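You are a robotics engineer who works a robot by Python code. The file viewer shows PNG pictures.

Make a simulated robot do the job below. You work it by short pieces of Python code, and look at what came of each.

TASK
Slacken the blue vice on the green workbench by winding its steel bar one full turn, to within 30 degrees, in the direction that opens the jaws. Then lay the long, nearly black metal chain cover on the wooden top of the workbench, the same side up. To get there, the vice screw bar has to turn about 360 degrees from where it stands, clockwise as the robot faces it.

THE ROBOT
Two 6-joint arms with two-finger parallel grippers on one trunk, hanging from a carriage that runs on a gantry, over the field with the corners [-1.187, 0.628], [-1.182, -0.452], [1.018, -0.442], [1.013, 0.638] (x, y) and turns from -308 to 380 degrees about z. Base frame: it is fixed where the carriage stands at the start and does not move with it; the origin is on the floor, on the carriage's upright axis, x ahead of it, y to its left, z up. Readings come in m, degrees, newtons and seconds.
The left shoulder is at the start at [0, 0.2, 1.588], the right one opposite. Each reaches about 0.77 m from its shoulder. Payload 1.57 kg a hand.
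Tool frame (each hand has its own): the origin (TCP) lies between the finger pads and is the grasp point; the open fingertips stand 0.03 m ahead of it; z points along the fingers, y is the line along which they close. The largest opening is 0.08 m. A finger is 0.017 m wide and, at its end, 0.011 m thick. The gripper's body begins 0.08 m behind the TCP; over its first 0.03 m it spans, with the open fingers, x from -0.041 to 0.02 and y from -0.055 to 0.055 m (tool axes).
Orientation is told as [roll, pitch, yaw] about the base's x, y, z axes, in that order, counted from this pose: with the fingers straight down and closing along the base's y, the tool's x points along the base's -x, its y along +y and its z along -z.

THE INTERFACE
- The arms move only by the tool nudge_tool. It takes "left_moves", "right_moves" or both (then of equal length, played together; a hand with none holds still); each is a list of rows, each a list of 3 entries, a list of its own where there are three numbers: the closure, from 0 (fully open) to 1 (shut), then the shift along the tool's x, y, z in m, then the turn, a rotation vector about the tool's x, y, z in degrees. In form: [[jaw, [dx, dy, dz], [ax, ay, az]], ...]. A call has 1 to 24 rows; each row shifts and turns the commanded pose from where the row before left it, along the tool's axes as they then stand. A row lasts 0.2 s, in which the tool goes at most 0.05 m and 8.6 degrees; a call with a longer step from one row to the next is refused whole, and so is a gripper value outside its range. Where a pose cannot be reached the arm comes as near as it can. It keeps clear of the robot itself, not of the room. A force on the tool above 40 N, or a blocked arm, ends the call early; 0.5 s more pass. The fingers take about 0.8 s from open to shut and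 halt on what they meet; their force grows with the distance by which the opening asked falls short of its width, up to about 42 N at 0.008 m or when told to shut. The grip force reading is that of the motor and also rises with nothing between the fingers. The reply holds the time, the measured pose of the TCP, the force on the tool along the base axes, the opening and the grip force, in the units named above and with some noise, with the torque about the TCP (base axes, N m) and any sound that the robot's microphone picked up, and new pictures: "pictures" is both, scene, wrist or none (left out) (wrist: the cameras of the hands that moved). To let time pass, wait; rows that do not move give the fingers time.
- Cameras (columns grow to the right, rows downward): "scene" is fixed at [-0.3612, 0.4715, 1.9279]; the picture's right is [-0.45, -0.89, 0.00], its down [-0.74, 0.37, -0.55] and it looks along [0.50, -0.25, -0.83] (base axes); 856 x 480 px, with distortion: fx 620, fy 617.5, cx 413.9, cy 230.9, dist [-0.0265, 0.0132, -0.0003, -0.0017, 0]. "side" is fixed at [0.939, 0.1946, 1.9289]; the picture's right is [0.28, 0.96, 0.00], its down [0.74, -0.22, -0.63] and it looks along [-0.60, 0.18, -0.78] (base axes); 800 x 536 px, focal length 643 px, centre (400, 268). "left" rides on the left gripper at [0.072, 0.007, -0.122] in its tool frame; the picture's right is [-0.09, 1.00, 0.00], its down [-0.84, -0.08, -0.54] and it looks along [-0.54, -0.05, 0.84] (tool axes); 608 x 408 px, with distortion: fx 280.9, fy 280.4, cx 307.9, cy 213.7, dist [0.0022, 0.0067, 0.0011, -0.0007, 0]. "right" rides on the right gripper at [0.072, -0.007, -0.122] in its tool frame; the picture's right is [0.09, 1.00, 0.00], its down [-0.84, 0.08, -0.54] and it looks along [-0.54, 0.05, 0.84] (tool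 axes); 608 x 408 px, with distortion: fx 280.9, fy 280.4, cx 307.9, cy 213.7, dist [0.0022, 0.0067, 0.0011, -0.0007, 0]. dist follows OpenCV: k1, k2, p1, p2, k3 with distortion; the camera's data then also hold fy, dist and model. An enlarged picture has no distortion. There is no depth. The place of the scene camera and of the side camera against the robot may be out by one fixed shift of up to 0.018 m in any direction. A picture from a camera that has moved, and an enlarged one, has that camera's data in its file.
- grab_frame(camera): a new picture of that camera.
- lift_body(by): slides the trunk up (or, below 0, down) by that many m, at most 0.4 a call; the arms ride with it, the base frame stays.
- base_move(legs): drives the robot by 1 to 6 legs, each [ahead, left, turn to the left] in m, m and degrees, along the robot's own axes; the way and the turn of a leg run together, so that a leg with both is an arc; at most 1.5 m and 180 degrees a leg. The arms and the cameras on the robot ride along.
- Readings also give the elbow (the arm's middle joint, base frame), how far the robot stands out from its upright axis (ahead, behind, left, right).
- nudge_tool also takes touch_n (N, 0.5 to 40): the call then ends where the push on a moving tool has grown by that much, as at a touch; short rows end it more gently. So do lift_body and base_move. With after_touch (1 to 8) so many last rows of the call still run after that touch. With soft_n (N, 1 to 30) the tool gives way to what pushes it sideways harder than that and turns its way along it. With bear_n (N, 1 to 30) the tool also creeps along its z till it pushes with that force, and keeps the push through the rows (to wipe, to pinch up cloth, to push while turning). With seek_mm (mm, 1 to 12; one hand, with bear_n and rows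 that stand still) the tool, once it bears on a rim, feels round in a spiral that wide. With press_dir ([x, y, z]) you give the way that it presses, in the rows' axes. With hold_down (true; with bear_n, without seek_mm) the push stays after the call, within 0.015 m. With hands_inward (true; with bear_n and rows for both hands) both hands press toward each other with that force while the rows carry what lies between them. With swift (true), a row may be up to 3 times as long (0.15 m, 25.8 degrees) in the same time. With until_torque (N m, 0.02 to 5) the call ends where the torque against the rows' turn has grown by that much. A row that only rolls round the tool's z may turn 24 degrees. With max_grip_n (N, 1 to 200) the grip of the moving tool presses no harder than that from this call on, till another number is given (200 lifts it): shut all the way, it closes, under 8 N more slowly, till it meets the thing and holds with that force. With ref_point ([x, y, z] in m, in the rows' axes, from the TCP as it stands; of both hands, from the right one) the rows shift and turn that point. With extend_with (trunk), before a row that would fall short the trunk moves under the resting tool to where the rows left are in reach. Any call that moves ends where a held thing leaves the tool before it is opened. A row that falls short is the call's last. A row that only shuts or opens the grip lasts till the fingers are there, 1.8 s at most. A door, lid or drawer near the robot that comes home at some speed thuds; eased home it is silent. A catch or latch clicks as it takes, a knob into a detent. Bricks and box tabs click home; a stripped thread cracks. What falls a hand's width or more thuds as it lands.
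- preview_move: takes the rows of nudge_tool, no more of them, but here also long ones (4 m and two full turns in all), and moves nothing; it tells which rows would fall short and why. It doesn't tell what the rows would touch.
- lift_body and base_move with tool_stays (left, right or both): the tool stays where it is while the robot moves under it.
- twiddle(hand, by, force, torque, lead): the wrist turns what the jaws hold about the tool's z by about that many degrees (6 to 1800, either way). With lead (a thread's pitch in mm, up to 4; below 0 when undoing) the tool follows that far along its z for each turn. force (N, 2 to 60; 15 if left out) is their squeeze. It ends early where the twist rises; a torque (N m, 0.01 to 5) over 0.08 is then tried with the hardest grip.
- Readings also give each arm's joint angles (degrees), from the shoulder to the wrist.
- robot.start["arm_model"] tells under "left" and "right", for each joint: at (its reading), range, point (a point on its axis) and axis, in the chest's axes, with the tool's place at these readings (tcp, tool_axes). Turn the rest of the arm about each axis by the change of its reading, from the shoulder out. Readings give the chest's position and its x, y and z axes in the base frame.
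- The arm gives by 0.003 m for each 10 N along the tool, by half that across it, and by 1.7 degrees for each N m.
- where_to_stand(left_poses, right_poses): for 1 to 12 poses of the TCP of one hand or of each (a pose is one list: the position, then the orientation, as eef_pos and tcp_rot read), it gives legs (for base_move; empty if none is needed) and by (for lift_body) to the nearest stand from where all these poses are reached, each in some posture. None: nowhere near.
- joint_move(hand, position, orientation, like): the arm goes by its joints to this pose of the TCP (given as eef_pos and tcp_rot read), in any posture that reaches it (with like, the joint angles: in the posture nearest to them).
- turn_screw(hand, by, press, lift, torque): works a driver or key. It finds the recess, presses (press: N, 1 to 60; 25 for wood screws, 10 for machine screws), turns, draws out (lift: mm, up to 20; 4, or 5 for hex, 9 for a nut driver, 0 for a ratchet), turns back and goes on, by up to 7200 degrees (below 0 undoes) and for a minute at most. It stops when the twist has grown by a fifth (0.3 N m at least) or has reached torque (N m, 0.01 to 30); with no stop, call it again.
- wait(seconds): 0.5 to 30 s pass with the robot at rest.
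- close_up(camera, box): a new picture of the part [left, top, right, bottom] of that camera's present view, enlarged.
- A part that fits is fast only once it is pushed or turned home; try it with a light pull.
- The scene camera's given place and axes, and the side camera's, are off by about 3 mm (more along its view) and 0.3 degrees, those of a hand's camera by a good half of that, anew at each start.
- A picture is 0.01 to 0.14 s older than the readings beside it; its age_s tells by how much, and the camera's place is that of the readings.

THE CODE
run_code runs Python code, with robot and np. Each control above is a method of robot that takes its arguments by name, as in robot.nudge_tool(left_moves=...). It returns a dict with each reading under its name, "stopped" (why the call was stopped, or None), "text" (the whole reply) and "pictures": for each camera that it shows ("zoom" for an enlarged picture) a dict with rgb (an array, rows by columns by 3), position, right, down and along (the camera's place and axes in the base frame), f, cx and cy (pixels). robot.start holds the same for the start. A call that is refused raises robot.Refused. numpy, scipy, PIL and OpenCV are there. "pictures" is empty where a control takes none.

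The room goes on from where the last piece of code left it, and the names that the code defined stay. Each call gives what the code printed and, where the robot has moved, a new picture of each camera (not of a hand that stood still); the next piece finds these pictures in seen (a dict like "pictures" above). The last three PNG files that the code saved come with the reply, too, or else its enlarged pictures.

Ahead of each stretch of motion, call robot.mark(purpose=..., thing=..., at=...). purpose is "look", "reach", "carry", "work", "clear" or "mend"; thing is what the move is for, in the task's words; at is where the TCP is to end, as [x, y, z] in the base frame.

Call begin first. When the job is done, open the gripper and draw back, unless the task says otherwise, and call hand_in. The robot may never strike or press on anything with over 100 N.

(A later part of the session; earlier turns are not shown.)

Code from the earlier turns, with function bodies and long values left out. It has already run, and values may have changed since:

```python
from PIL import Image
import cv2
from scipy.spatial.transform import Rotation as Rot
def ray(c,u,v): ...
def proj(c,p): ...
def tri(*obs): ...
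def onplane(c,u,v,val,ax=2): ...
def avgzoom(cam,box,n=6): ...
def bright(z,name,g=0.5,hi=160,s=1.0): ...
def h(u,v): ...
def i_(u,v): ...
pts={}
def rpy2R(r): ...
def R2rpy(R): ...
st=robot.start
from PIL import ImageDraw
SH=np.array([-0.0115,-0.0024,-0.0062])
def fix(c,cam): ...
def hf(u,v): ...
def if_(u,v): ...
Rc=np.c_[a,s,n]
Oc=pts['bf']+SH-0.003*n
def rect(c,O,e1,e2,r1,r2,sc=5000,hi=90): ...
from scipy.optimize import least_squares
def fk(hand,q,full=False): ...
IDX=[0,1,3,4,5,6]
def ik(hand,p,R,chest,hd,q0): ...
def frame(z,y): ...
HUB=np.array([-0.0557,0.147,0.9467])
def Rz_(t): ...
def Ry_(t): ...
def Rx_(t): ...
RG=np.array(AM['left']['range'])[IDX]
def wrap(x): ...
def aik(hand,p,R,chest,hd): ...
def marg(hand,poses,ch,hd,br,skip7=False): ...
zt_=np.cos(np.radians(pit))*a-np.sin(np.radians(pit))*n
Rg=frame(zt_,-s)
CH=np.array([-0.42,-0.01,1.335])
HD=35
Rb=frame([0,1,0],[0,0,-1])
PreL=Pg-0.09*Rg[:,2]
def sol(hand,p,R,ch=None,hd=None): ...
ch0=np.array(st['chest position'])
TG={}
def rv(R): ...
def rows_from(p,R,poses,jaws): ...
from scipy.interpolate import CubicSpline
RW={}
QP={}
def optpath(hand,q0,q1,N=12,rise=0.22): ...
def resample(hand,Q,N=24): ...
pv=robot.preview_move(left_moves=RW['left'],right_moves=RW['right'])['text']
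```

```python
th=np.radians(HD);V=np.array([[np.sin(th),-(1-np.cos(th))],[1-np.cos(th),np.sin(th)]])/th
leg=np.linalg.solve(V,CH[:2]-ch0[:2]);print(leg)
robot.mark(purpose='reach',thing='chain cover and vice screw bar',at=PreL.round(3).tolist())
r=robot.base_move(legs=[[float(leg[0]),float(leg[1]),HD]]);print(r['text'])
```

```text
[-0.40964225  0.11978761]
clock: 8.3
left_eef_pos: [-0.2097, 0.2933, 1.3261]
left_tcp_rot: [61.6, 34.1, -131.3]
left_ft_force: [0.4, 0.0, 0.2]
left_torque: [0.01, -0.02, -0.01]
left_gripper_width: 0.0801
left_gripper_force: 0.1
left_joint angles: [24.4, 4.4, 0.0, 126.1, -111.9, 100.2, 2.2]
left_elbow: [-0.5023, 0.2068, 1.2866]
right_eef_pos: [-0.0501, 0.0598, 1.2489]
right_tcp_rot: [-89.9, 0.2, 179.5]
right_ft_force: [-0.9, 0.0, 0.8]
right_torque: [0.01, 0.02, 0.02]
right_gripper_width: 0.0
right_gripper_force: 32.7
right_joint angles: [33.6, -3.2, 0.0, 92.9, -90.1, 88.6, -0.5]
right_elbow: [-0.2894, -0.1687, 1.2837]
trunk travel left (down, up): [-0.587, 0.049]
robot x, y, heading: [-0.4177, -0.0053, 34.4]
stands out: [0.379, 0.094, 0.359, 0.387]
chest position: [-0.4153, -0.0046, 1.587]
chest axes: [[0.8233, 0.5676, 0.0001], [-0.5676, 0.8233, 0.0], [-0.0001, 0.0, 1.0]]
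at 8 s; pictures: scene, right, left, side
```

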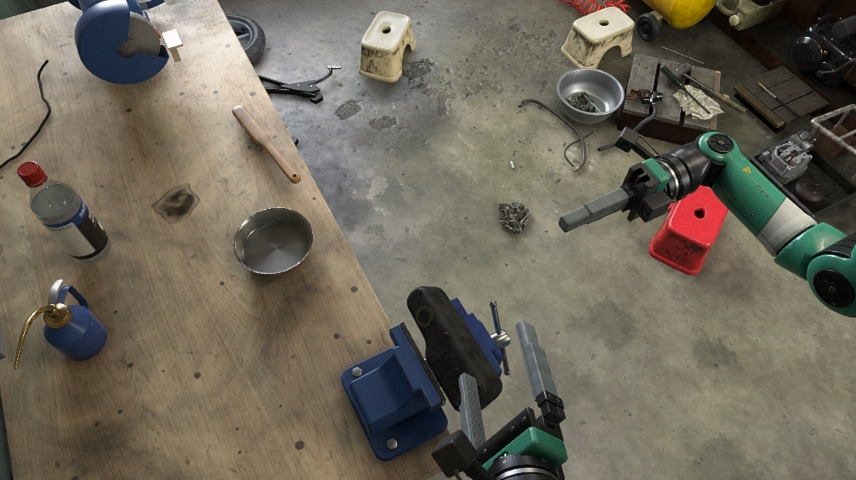

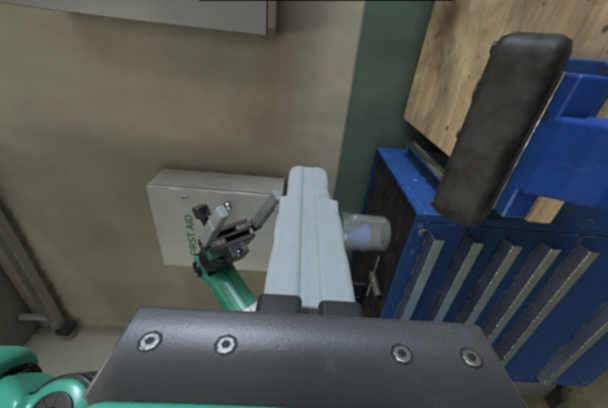

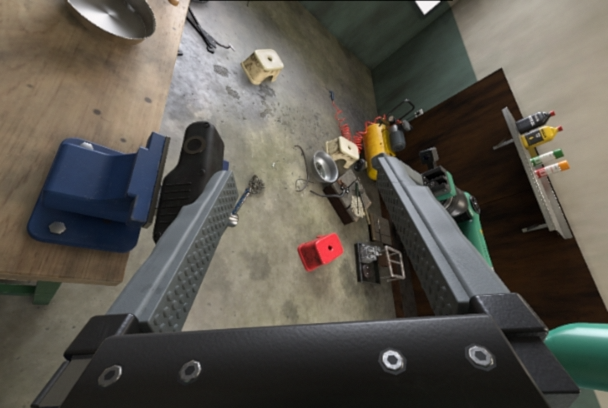

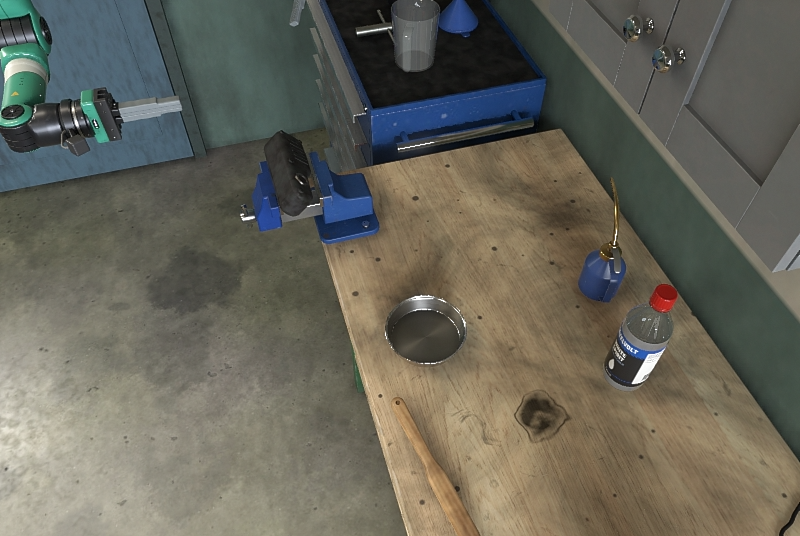

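```python
hiL=avgzoom('left',[10,100,280,280],3);hiR=avgzoom('right',[400,20,608,240],3)
r=robot.lift_body(by=-0.252);print(r['text'])
MP={k:pts[k]+SH for k in pts};MP['ballU']=np.array([-0.0064,0.1498,1.0184])+SH;MP['ballL']=np.array([-0.082,0.1493,0.8874])+SH;MP['hub']=HUB
def overlay(z,name,P,hi=170,g=0.7,sc=2):
    im=Image.fromarray((np.clip(z['rgb']/hi,0,1)**g*255).astype(np.uint8));im=im.resize((im.width*sc,im.height*sc),Image.BICUBIC);d=ImageDraw.Draw(im)
    for p in P:
        u,v=(proj(z,p)+.5)*sc-.5;d.ellipse([u-2,v-2,u+2,v+2],fill='red')
    im.save(name)
loL=avgzoom('left',[120,10,500,265],3);loR=avgzoom('right',[150,20,560,330],3)
overlay(hiL,'o0.png',MP.values());overlay(loL,'o1.png',MP.values());overlay(loR,'o2.png',MP.values())
```

```text
clock: 12.1
left_eef_pos: [-0.2092, 0.2945, 1.0749]
left_tcp_rot: [61.5, 34.1, -131.4]
left_ft_force: [0.5, 0.7, 0.0]
left_torque: [0.01, 0.0, -0.02]
left_gripper_width: 0.0801
left_gripper_force: 0.0
left_joint angles: [24.4, 4.4, 0.0, 126.2, -111.9, 100.3, 2.4]
left_elbow: [-0.5034, 0.2044, 1.0383]
right_eef_pos: [-0.052, 0.0593, 0.9967]
right_tcp_rot: [-89.9, 0.2, 179.5]
right_ft_force: [0.8, -0.1, -1.3]
right_torque: [0.01, -0.02, -0.01]
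right_gripper_width: 0.0
right_gripper_force: 32.4
right_joint angles: [33.6, -3.2, 0.0, 93.0, -90.1, 88.6, -0.4]
right_elbow: [-0.2875, -0.1713, 1.0335]
trunk travel left (down, up): [-0.335, 0.301]
robot x, y, heading: [-0.4182, -0.0053, 34.4]
stands out: [0.379, 0.094, 0.359, 0.387]
chest position: [-0.4172, -0.0056, 1.3364]
chest axes: [[0.8231, 0.5678, 0.0], [-0.5678, 0.8231, 0.0], [0.0, 0.0, 1.0]]
at 12 s; pictures: scene, right, left, side, o0.png, o1.png, o2.png
```

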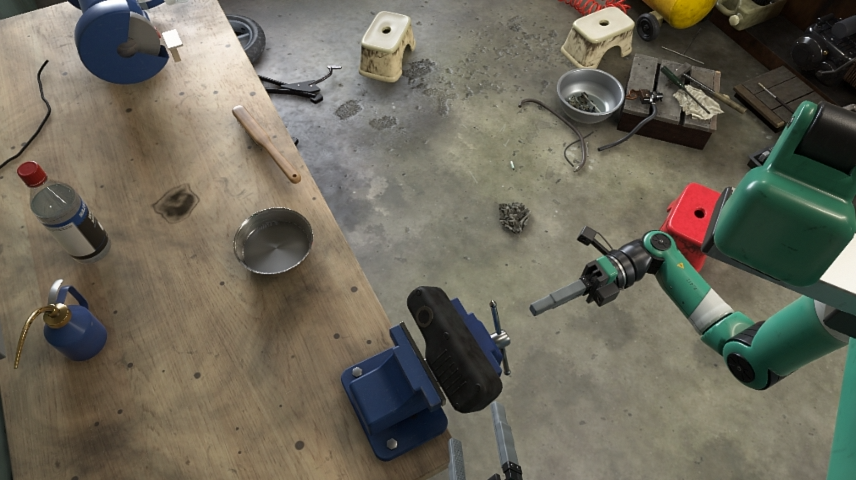

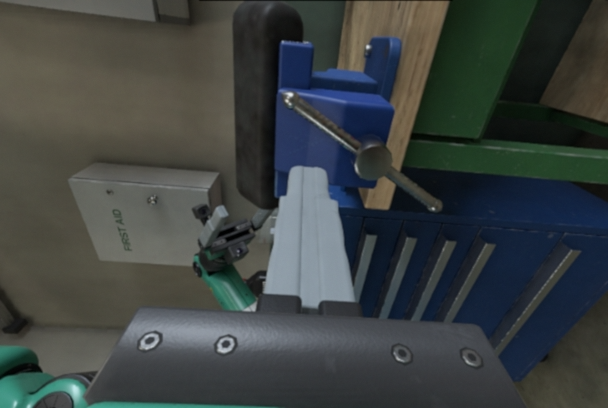

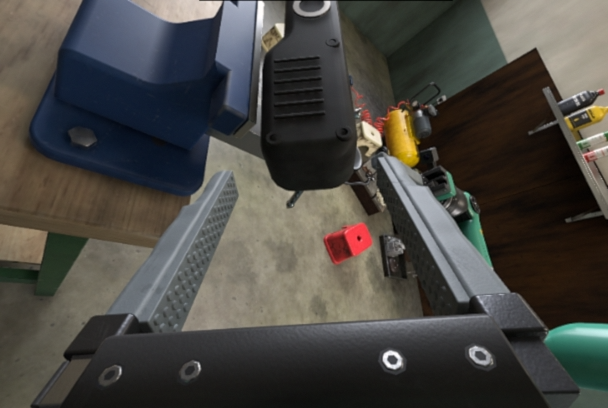

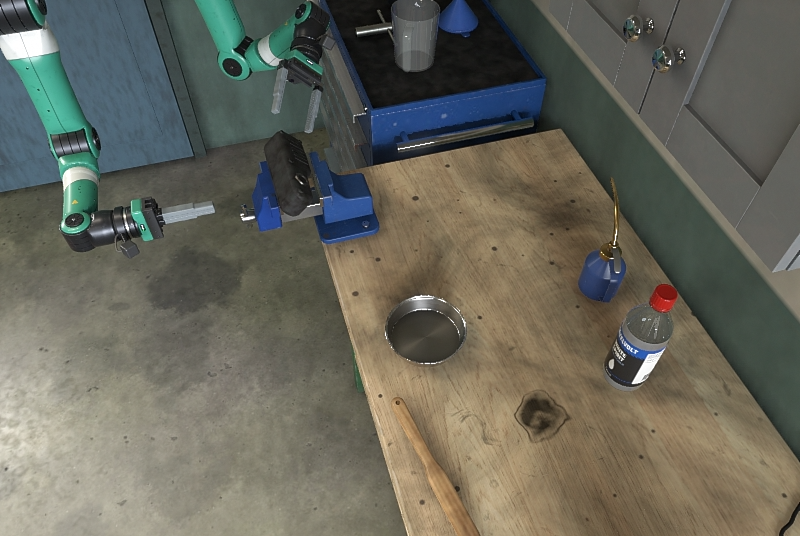

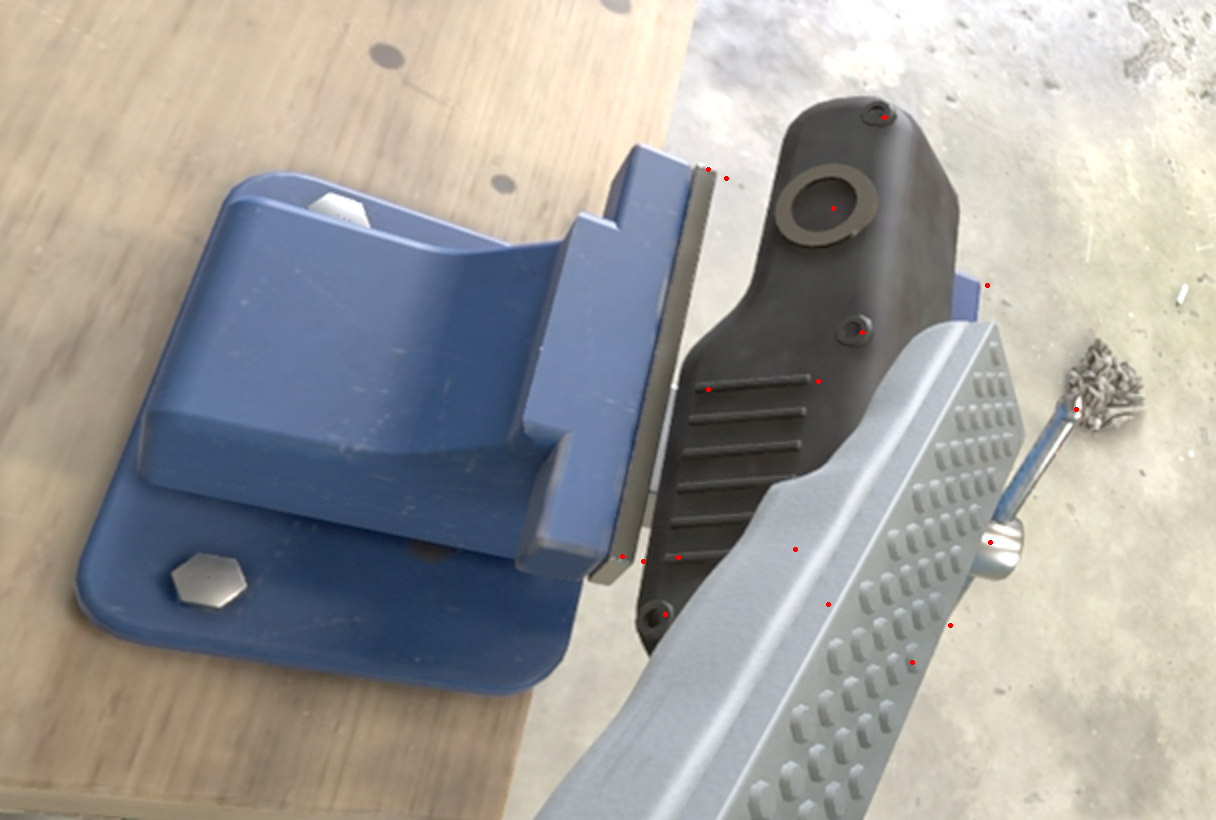

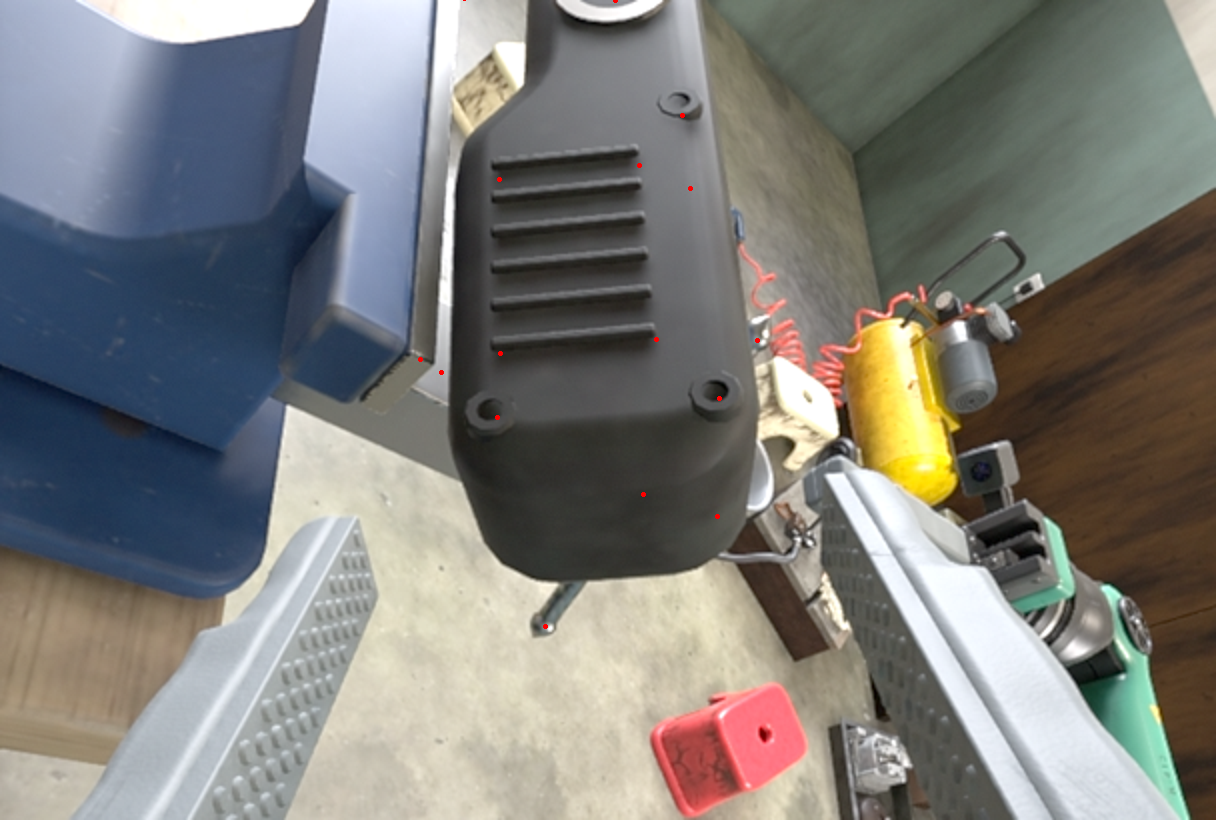

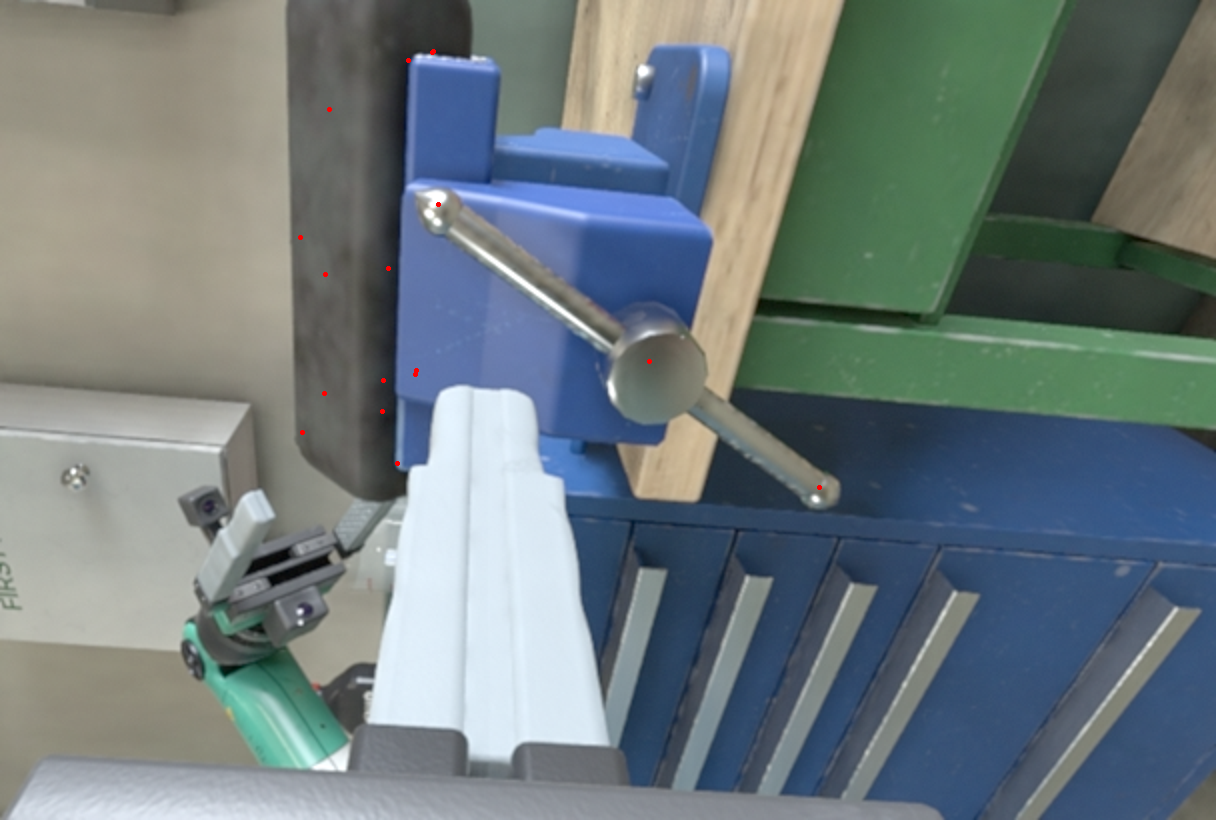

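```python
ob=[(loL,k,uv) for k,uv in dict(bf=(715,391),bf2=(490,409),bm=(679,100),rib1a=(636,149),rib1b=(494,161),rib6a=(653,329),rib6b=(493,342)).items()]
ob+=[(hiL,k,uv) for k,uv in dict(bt=(877,112),bm=(852,329),bf2=(655,615),ring=(823,204),rib1a=(808,379),rib1b=(698,387)).items()]
f=lambda d: np.concatenate([(proj(c,MP[k]+d)+.5)*2-.5-uv for c,k,uv in ob])
rs=least_squares(f,np.zeros(3));print(rs.x,Rc.T@rs.x,np.abs(rs.fun).max())
Oc2=Oc+rs.x
# side silhouettes in cover frame
for uv in [(450,400),(456,200),(757,430),(712,120)]:
    o,d=ray(loL,(uv[0]+.5)/2-.5,(uv[1]+.5)/2-.5);o=Rc.T@(o-Oc2);d=Rc.T@d;print(uv,(o+d*(-0.0075-o[2])/d[2]).round(4))
o,d=ray(loL,300,290);o=Rc.T@(o-Oc2);d=Rc.T@d;print([(o+d*(z-o[2])/d[2]).round(4) for z in (-0.04,-0.045,-0.05)])
K1=fix(avgzoom('side',[185,175,285,240],3),'side');K2=fix(avgzoom('scene',[465,285,585,385],3),'scene')
pR=np.array(r['right_eef_pos']);RR=rpy2R(r['right_tcp_rot'])
P=[pR+RR@[x,y,0.03] for x in (-.0085,.0085) for y in (-.011,0,.011)]+[MP['ballU'],MP['ballL'],HUB]+[HUB+[0.015*np.cos(t),0.019,0.015*np.sin(t)] for t in np.linspace(-0.5,2.5,6)]
overlay(K1,'k1.png',P,220,0.8,1);overlay(K2,'k2.png',P,220,0.8,1)
```

```text
[-0.00158433  0.00414023  0.00295644] [-0.00156167  0.00073932  0.0050405 ] 4.705578393006988
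(450, 400) [ 0.0125  0.0585 -0.0075]
(456, 200) [ 0.0763  0.0581 -0.0075]
(757, 430) [-0.0033 -0.0085 -0.0075]
(712, 120) [ 0.096  -0.0088 -0.0075]
[array([-0.0189,  0.0285, -0.04  ]), array([-0.0161,  0.0288, -0.045 ]), array([-0.0134,  0.029 , -0.05  ])]
at 12 s; pictures: k1.png, k2.png
```

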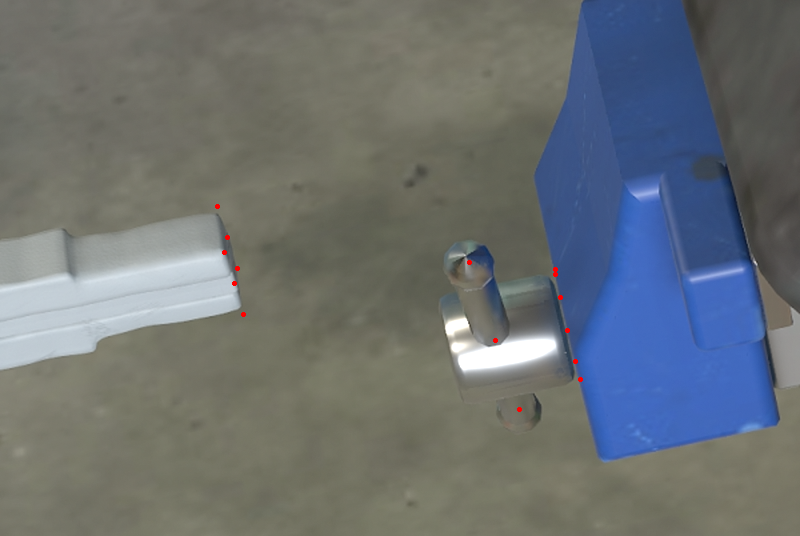

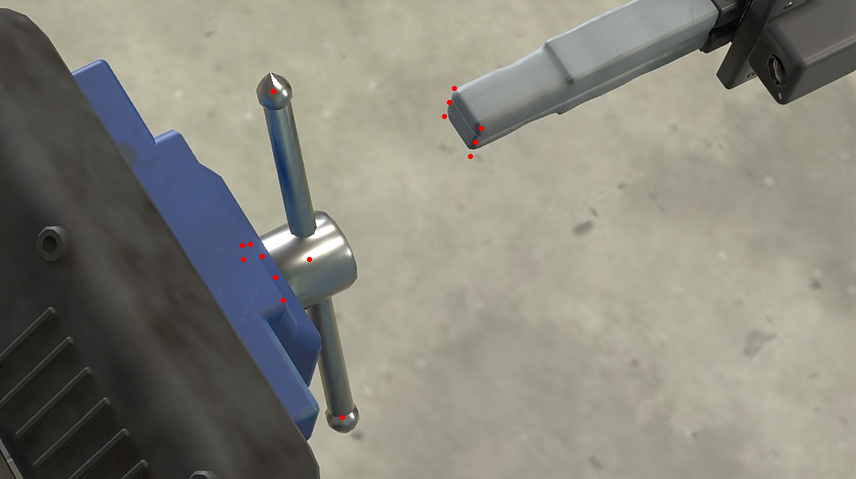

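```python
from scipy.spatial.transform import Slerp
def pose(r,hand): return np.array(r[hand+'_eef_pos']),rpy2R(r[hand+'_tcp_rot'])
def line(p,R,p2,R2,N):
    sl=Slerp([0,1],Rot.from_matrix([R,R2]))
    return [(p+(p2-p)*t,sl(t).as_matrix()) for t in np.linspace(0,1,N+1)[1:]]
Og=Oc+Rc@[-0.001,0.0007,0.003]
Pg=Og+Rc@[0.032,0.0247,-0.039]-0.03*zt_
pL,RL=pose(r,'left');pR,RR=pose(r,'right')
PB=np.array([HUB[0],0.127,HUB[2]+0.05])
robot.mark(purpose='reach',thing='chain cover (left hand) and vice screw bar (right hand)',at=Pg.round(3).tolist())
r=robot.nudge_tool(left_moves=rows_from(pL,RL,line(pL,RL,Pg-0.06*zt_,Rg,3)+line(Pg-0.06*zt_,Rg,Pg,Rg,6),0.04),right_moves=rows_from(pR,RR,line(pR,RR,PB,Rb,9),1),touch_n=5)
print(r['text']);print(Pg,PB)
gL=avgzoom('left',[120,60,500,315],3);overlay(gL,'g1.png',[])
K1=fix(avgzoom('side',[230,90,370,230],3),'side');overlay(K1,'k1.png',[],170,0.7,1)
K2=fix(avgzoom('scene',[410,340,540,450],3),'scene');overlay(K2,'k2.png',[],150,0.7,1)
```

```text
clock: 16.0
left_eef_pos: [-0.1422, 0.2576, 1.0418]
left_tcp_rot: [61.5, 34.1, -131.4]
left_ft_force: [-0.6, 0.0, -0.4]
left_torque: [0.0, -0.02, 0.01]
left_gripper_width: 0.0769
left_gripper_force: 0.0
left_joint angles: [7.9, 4.0, 0.0, 117.6, -121.8, 84.3, 0.4]
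left_elbow: [-0.4922, 0.1936, 1.0352]
right_eef_pos: [-0.0548, 0.1272, 0.9969]
right_tcp_rot: [-89.8, 0.2, -179.9]
right_ft_force: [-0.2, 0.3, 0.7]
right_torque: [0.03, 0.0, 0.0]
right_gripper_width: 0.0
right_gripper_force: 32.0
right_joint angles: [18.4, -1.6, 0.0, 91.1, -89.9, 73.8, -0.7]
right_elbow: [-0.2803, -0.1614, 1.0314]
left joints allow a turn about the tool's z of: [170.0, -170.0]
right joints allow a turn about the tool's z of: [170.0, -170.0]
trunk travel left (down, up): [-0.335, 0.301]
robot x, y, heading: [-0.4182, -0.0053, 34.4]
stands out: [0.414, 0.094, 0.291, 0.329]
chest position: [-0.4172, -0.0056, 1.3363]
chest axes: [[0.8231, 0.5678, 0.0], [-0.5678, 0.8231, 0.0], [0.0, 0.0, 1.0]]
[-0.14086828  0.25795697  1.04104825] [-0.0557  0.127   0.9967]
at 16 s; pictures: scene, right, left, side, g1.png, k1.png, k2.png
```

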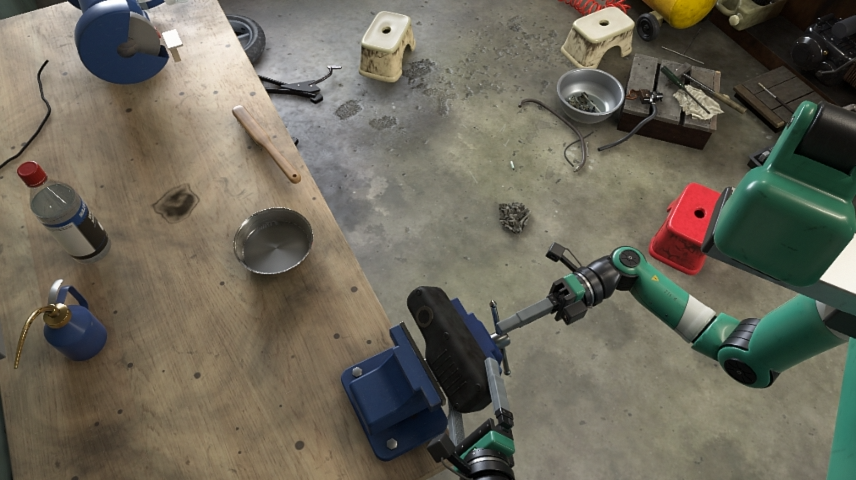

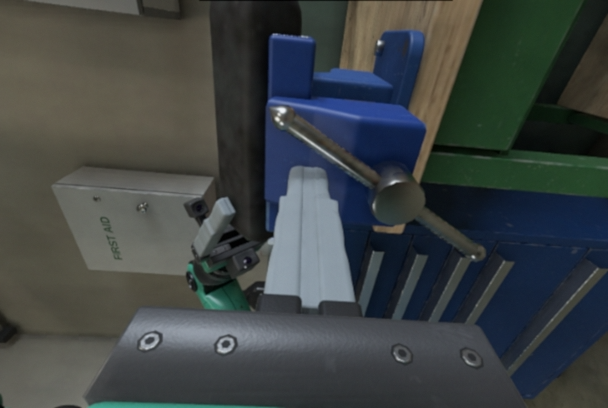

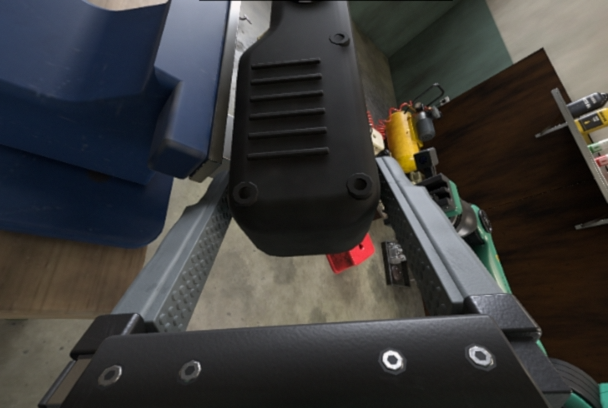

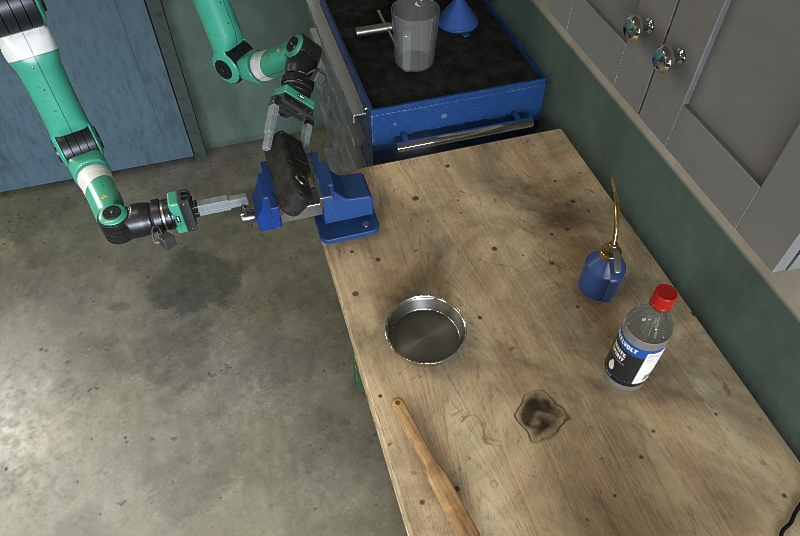

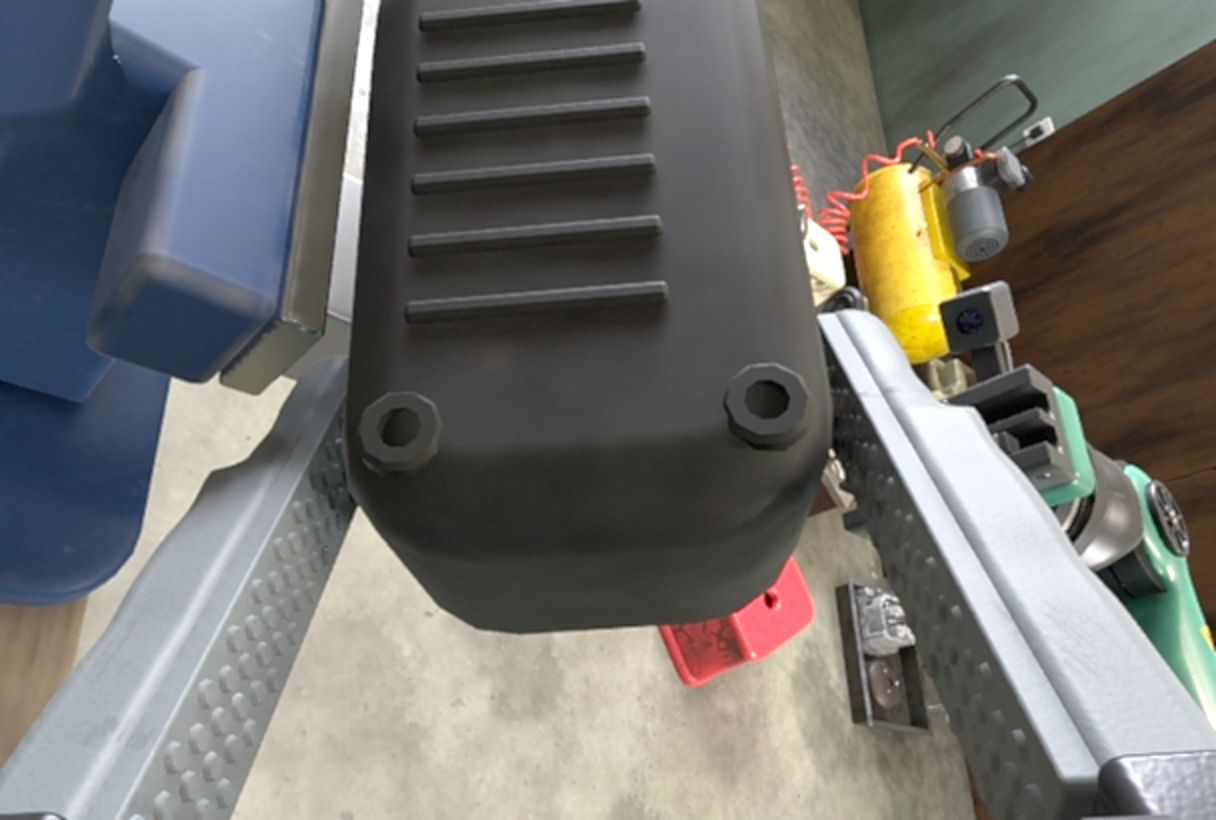

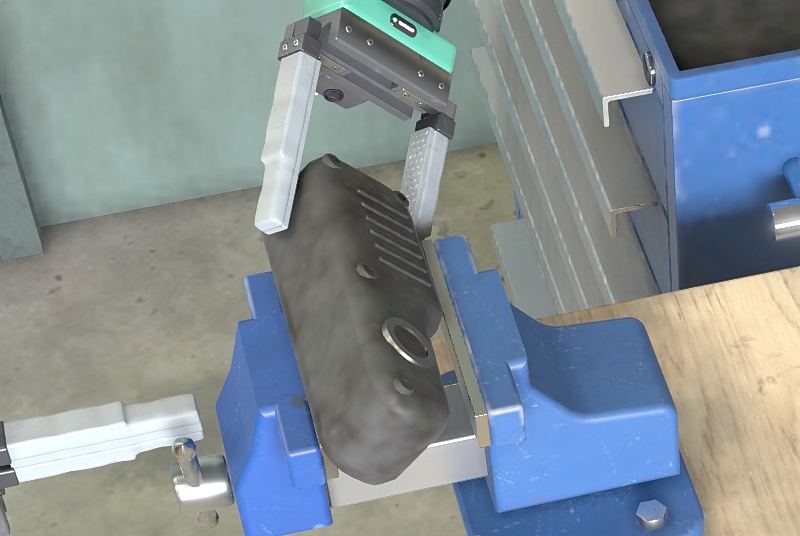

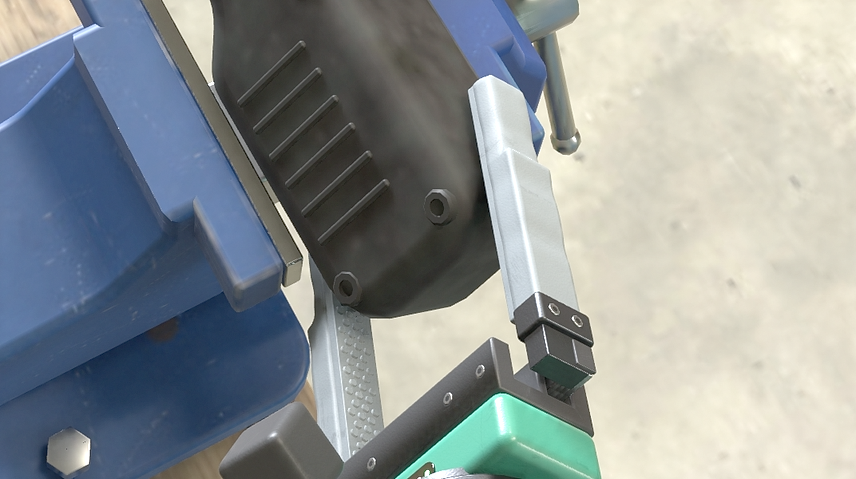

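```python
ob=[(gL,k,uv) for k,uv in dict(bf=(767,398),bf2=(399,427),rib6a=(663,288),rib6b=(409,307)).items()]
rs=least_squares(lambda d: np.concatenate([(proj(c,MP[k]+d)+.5)*2-.5-uv for c,k,uv in ob]),np.zeros(3));print(rs.x,np.abs(rs.fun).max())
pL,RL=pose(r,'left')
off=RL.T@(Oc+rs.x+Rc@[0.015,0.0246,-0.026]-pL);print('cover mid in tool',off)
dy=float(np.clip(off[1],-0.002,0.002))
robot.mark(purpose='reach',thing='chain cover',at=Pg.round(3).tolist())
r=robot.nudge_tool(left_moves=[[0.1,[0,dy,0.001],[0,0,0]],[1,[0,0,0],[0,0,0]],[1,[0,0,0],[0,0,0]]])
print(r['text'])
gL2=avgzoom('left',[120,60,500,315],3);overlay(gL2,'g1.png',[])
bar0=avgzoom('right',[200,20,560,290],3)
H0=avgzoom('side',[225,125,345,240],3);A0=avgzoom('scene',[440,290,560,385],3);overlay(H0,'k1.png',[],170,0.7,1)
```

```text
[-0.0009212   0.00445163  0.00248746] 3.9458945298136996
cover mid in tool [ 0.00389997 -0.00121958  0.00896388]
clock: 17.1
left_eef_pos: [-0.1417, 0.2571, 1.0403]
left_tcp_rot: [61.7, 34.3, -131.6]
left_ft_force: [-1.7, -0.7, 3.4]
left_mean force: [-1.41, -1.39, 3.06]
left_torque: [-0.01, 0.0, -0.28]
left_gripper_width: 0.0698
left_gripper_force: 41.9
left_joint angles: [7.9, 4.0, 0.0, 117.0, -121.5, 84.1, -0.3]
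left_elbow: [-0.4922, 0.1936, 1.0352]
right_eef_pos: [-0.0549, 0.1271, 0.9968]
right_tcp_rot: [-89.8, 0.2, -179.9]
right_ft_force: [-0.5, -0.1, -0.1]
right_mean force: [-0.07, 0.27, -0.28]
right_torque: [0.03, 0.02, -0.01]
right_gripper_width: 0.0
right_gripper_force: 32.1
right_joint angles: [18.4, -1.6, 0.0, 91.1, -89.9, 73.8, -0.7]
right_elbow: [-0.2803, -0.1614, 1.0314]
left joints allow a turn about the tool's z of: [170.0, -170.0]
trunk travel left (down, up): [-0.335, 0.301]
robot x, y, heading: [-0.4182, -0.0053, 34.4]
stands out: [0.413, 0.094, 0.291, 0.329]
chest position: [-0.4173, -0.0057, 1.3363]
chest axes: [[0.8232, 0.5678, -0.0001], [-0.5678, 0.8232, 0.0], [0.0001, 0.0001, 1.0]]
at 17 s; pictures: scene, left, side, g1.png, k1.png
```

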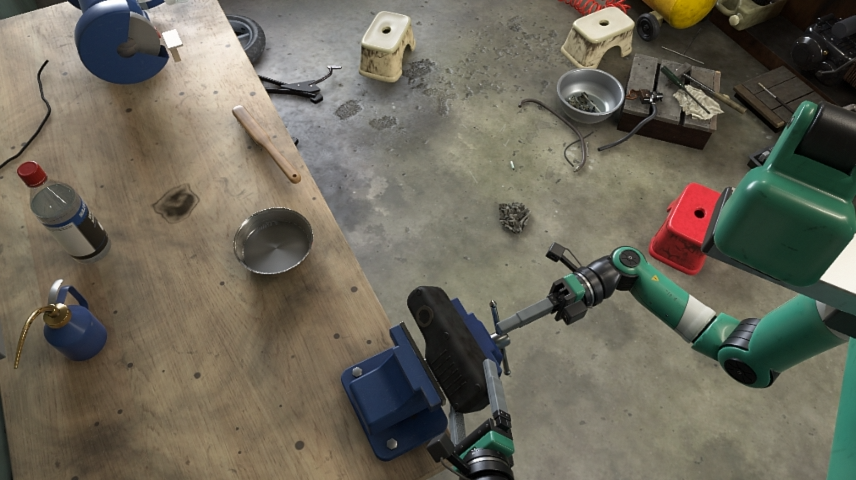

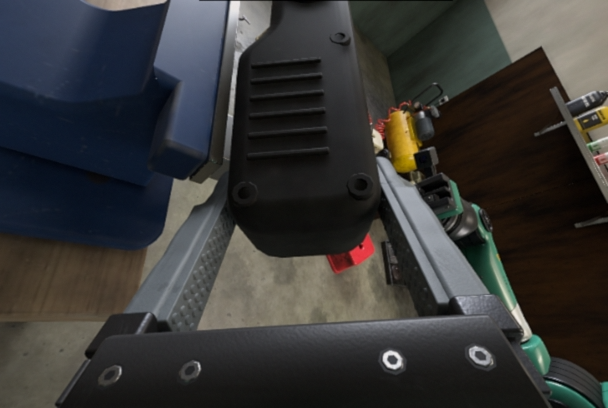

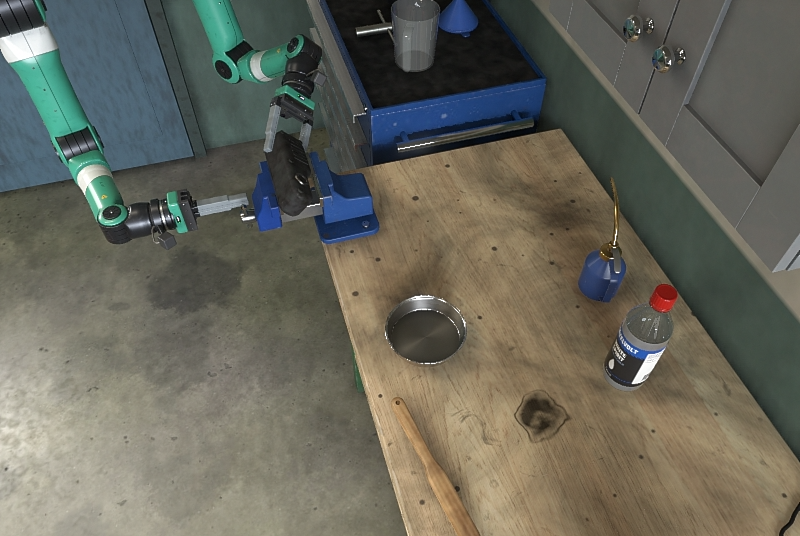

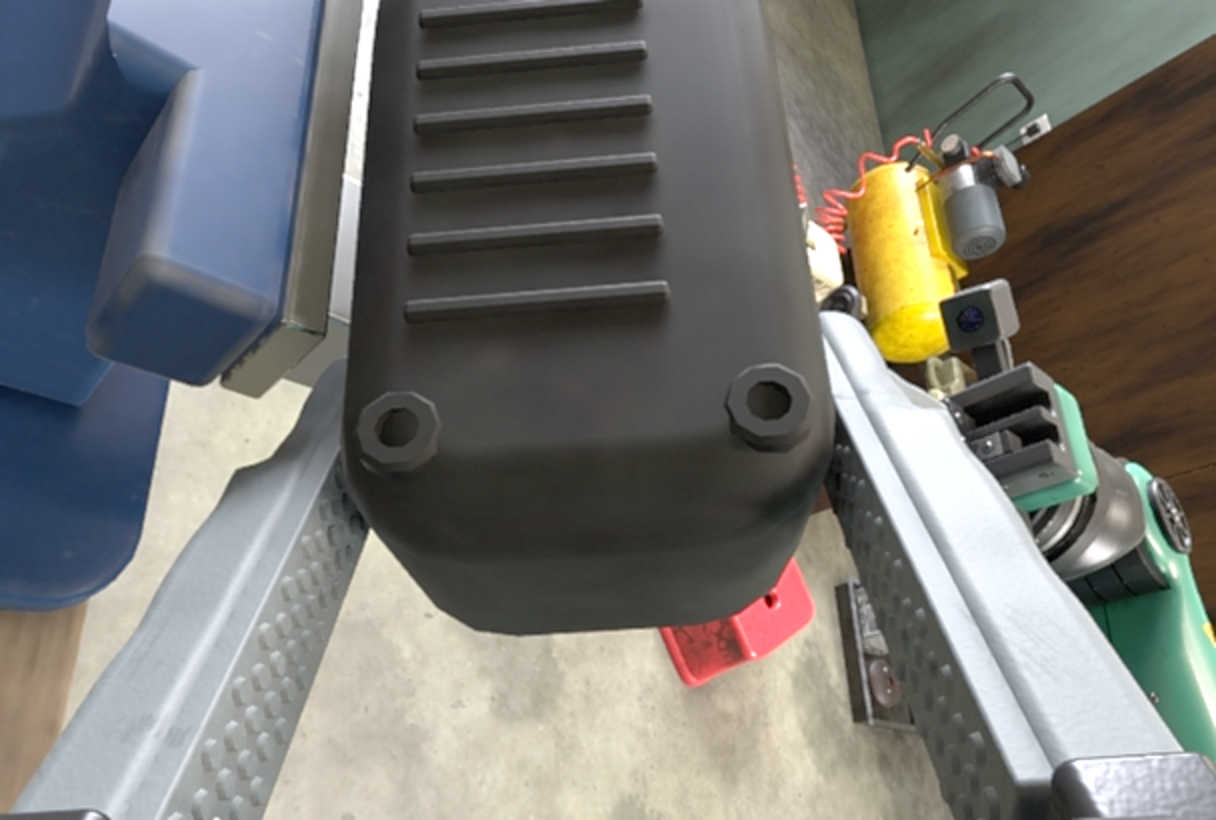

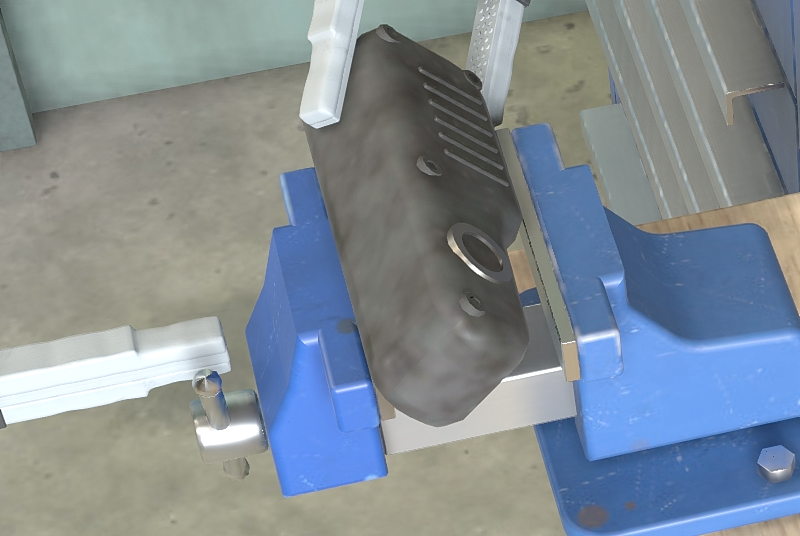

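```python
def circle_rows(a0,steps,dy_total):
    ang=a0-np.r_[0,np.cumsum(steps)];ys=dy_total*(a0-ang)/(a0-ang[-1])
    P=[(np.array([0.05*np.cos(np.radians(t)),y,0.05*np.sin(np.radians(t))]),Rb) for t,y in zip(ang,ys)]
    return rows_from(*P[0],P[1:],1),ang[-1]
rows,aend=circle_rows(90,[4,5,6,7,8,10]+[11]*12+[8],-0.002)
pv=robot.preview_move(right_moves=rows)['text'];print(pv,aend)
if pv.startswith('every'):
    robot.mark(purpose='work',thing='vice screw bar',at=[-0.056,0.125,0.897])
    r=robot.nudge_tool(right_moves=rows);print(r['text'])
    H1=avgzoom('side',[225,125,345,240],3);overlay(H1,'k1.png',[],170,0.7,1)
    A1=avgzoom('scene',[440,290,560,385],3);overlay(A1,'k2.png',[],200,0.8,1)
```

```text
every row is in reach -90
clock: 21.4
left_eef_pos: [-0.1409, 0.2553, 1.0393]
left_tcp_rot: [61.6, 34.3, -131.5]
left_ft_force: [-0.2, -2.5, 0.5]
left_torque: [0.1, -0.03, -0.17]
left_gripper_width: 0.0698
left_gripper_force: 41.7
left_joint angles: [7.7, 3.9, 0.0, 117.2, -121.8, 83.9, -0.3]
left_elbow: [-0.4909, 0.1955, 1.0358]
right_eef_pos: [-0.0508, 0.1246, 0.8971]
right_tcp_rot: [-90.1, 0.2, 179.9]
right_ft_force: [2.4, 0.5, 1.4]
right_torque: [0.02, 0.01, -0.02]
right_gripper_width: 0.0
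right_gripper_force: 32.9
right_joint angles: [19.2, 7.2, 0.0, 54.0, -82.4, 76.4, -29.9]
right_elbow: [-0.2366, -0.1525, 1.038]
right joints allow a turn about the tool's z of: [200.0, -140.0]
trunk travel left (down, up): [-0.335, 0.301]
robot x, y, heading: [-0.4182, -0.0053, 34.4]
stands out: [0.413, 0.094, 0.29, 0.341]
chest position: [-0.4169, -0.0059, 1.3363]
chest axes: [[0.8231, 0.5678, 0.0], [-0.5678, 0.8231, -0.0004], [-0.0003, 0.0003, 1.0]]
at 21 s; pictures: scene, right, side, k1.png, k2.png
```

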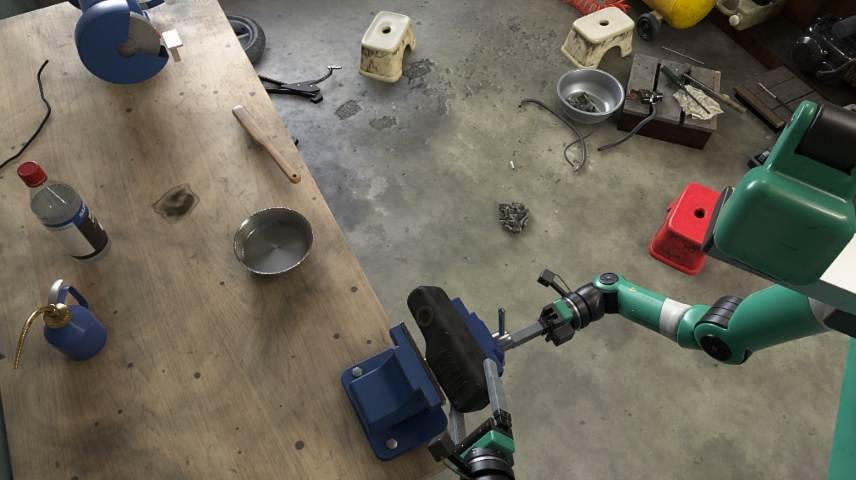

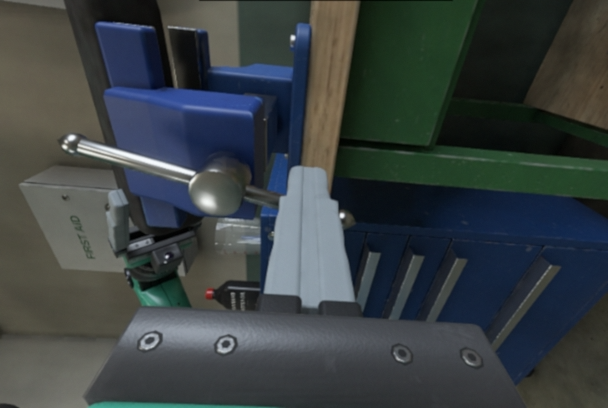

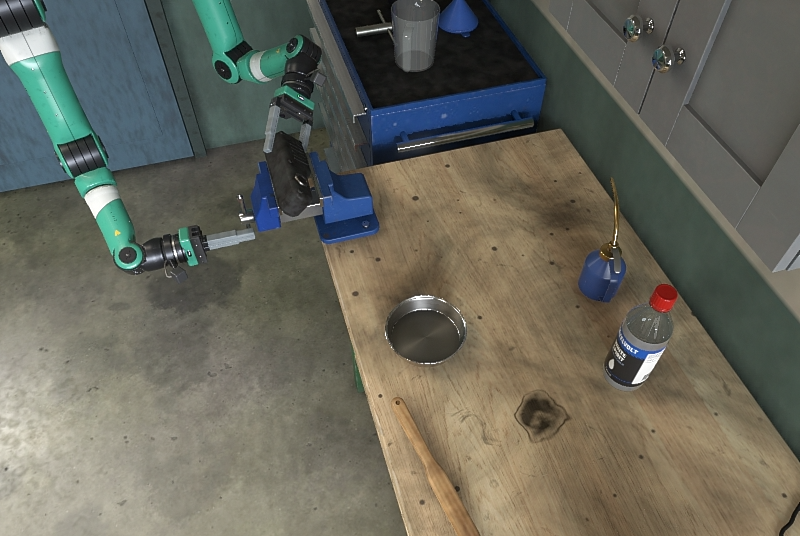

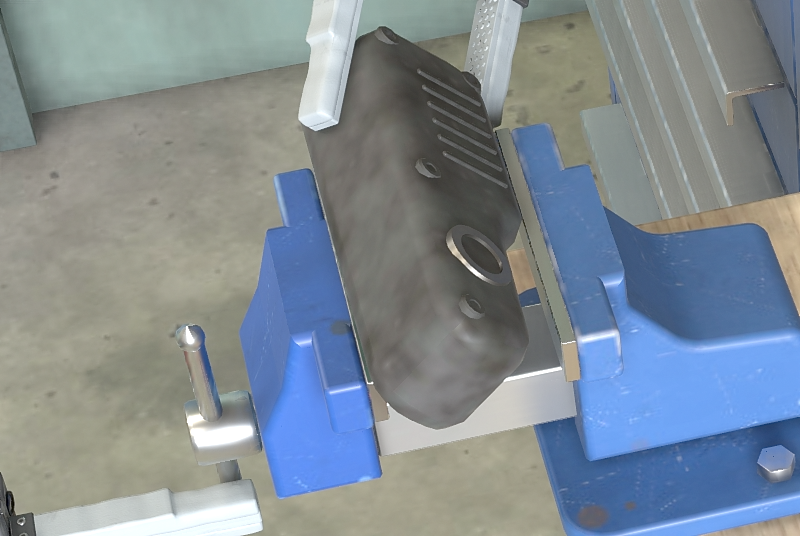

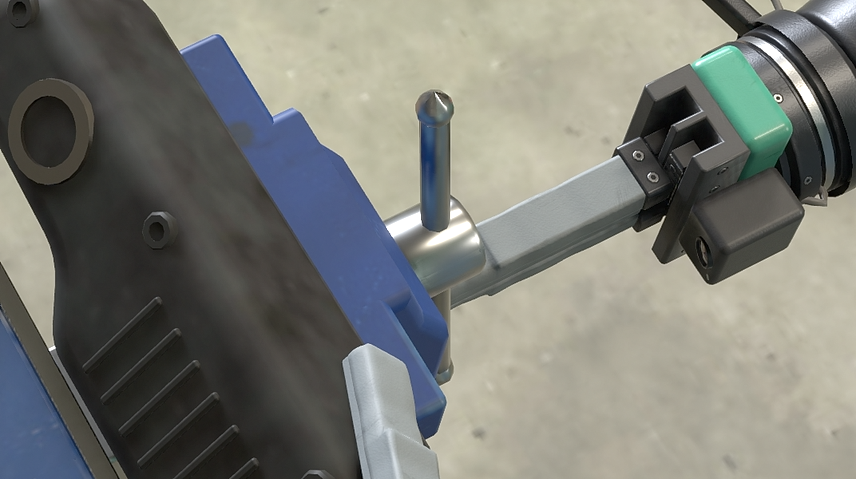

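```python
def barang(p): return np.degrees(np.arctan2(p[2]-HUB[2],p[0]-HUB[0]))
p,e=tri((fix(A1,'scene'),435,107),(fix(H1,'side'),189,337));print(p,e,barang(p),barang(MP['ballU']))
rows,aend=circle_rows(-90,[7]+[11]*16+[7,4],-0.003)
pv=robot.preview_move(right_moves=rows)['text'];print(pv,aend)
if pv.startswith('every'):
    robot.mark(purpose='work',thing='vice screw bar',at=[-0.044,0.122,0.995])
    r=robot.nudge_tool(right_moves=rows);print(r['text'])
    H2=avgzoom('side',[225,125,345,240],3);overlay(H2,'k1.png',[],170,0.7,1)
    A2=avgzoom('scene',[440,290,560,385],3);overlay(A2,'k2.png',[],200,0.8,1)
```

```text
[-0.0383  0.1441  1.0202] [0.0001, 0.0001] 76.68129621769786 60.01078850174369
every row is in reach -284
clock: 25.5
left_eef_pos: [-0.1424, 0.2558, 1.04]
left_tcp_rot: [61.4, 34.3, -131.6]
left_ft_force: [-0.2, -2.8, -0.1]
left_torque: [0.16, -0.05, -0.28]
left_gripper_width: 0.0698
left_gripper_force: 42.0
left_joint angles: [7.7, 3.9, 0.0, 117.2, -121.8, 84.0, -0.2]
left_elbow: [-0.4909, 0.1955, 1.0358]
right_eef_pos: [-0.0421, 0.1209, 0.995]
right_tcp_rot: [-90.0, 0.2, -179.7]
right_ft_force: [-1.9, 0.6, -0.5]
right_torque: [0.0, 0.02, 0.05]
right_gripper_width: 0.0
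right_gripper_force: 32.5
right_joint angles: [20.4, 0.4, 0.0, 88.5, -89.8, 76.1, -1.2]
right_elbow: [-0.2675, -0.1633, 1.0325]
right joints allow a turn about the tool's z of: [170.0, -170.0]
trunk travel left (down, up): [-0.335, 0.301]
robot x, y, heading: [-0.4182, -0.0053, 34.4]
stands out: [0.413, 0.094, 0.29, 0.342]
chest position: [-0.4176, -0.0061, 1.3364]
chest axes: [[0.8231, 0.5678, -0.0006], [-0.5678, 0.8231, -0.0001], [0.0004, 0.0004, 1.0]]
at 26 s; pictures: scene, right, side, k1.png, k2.png
```

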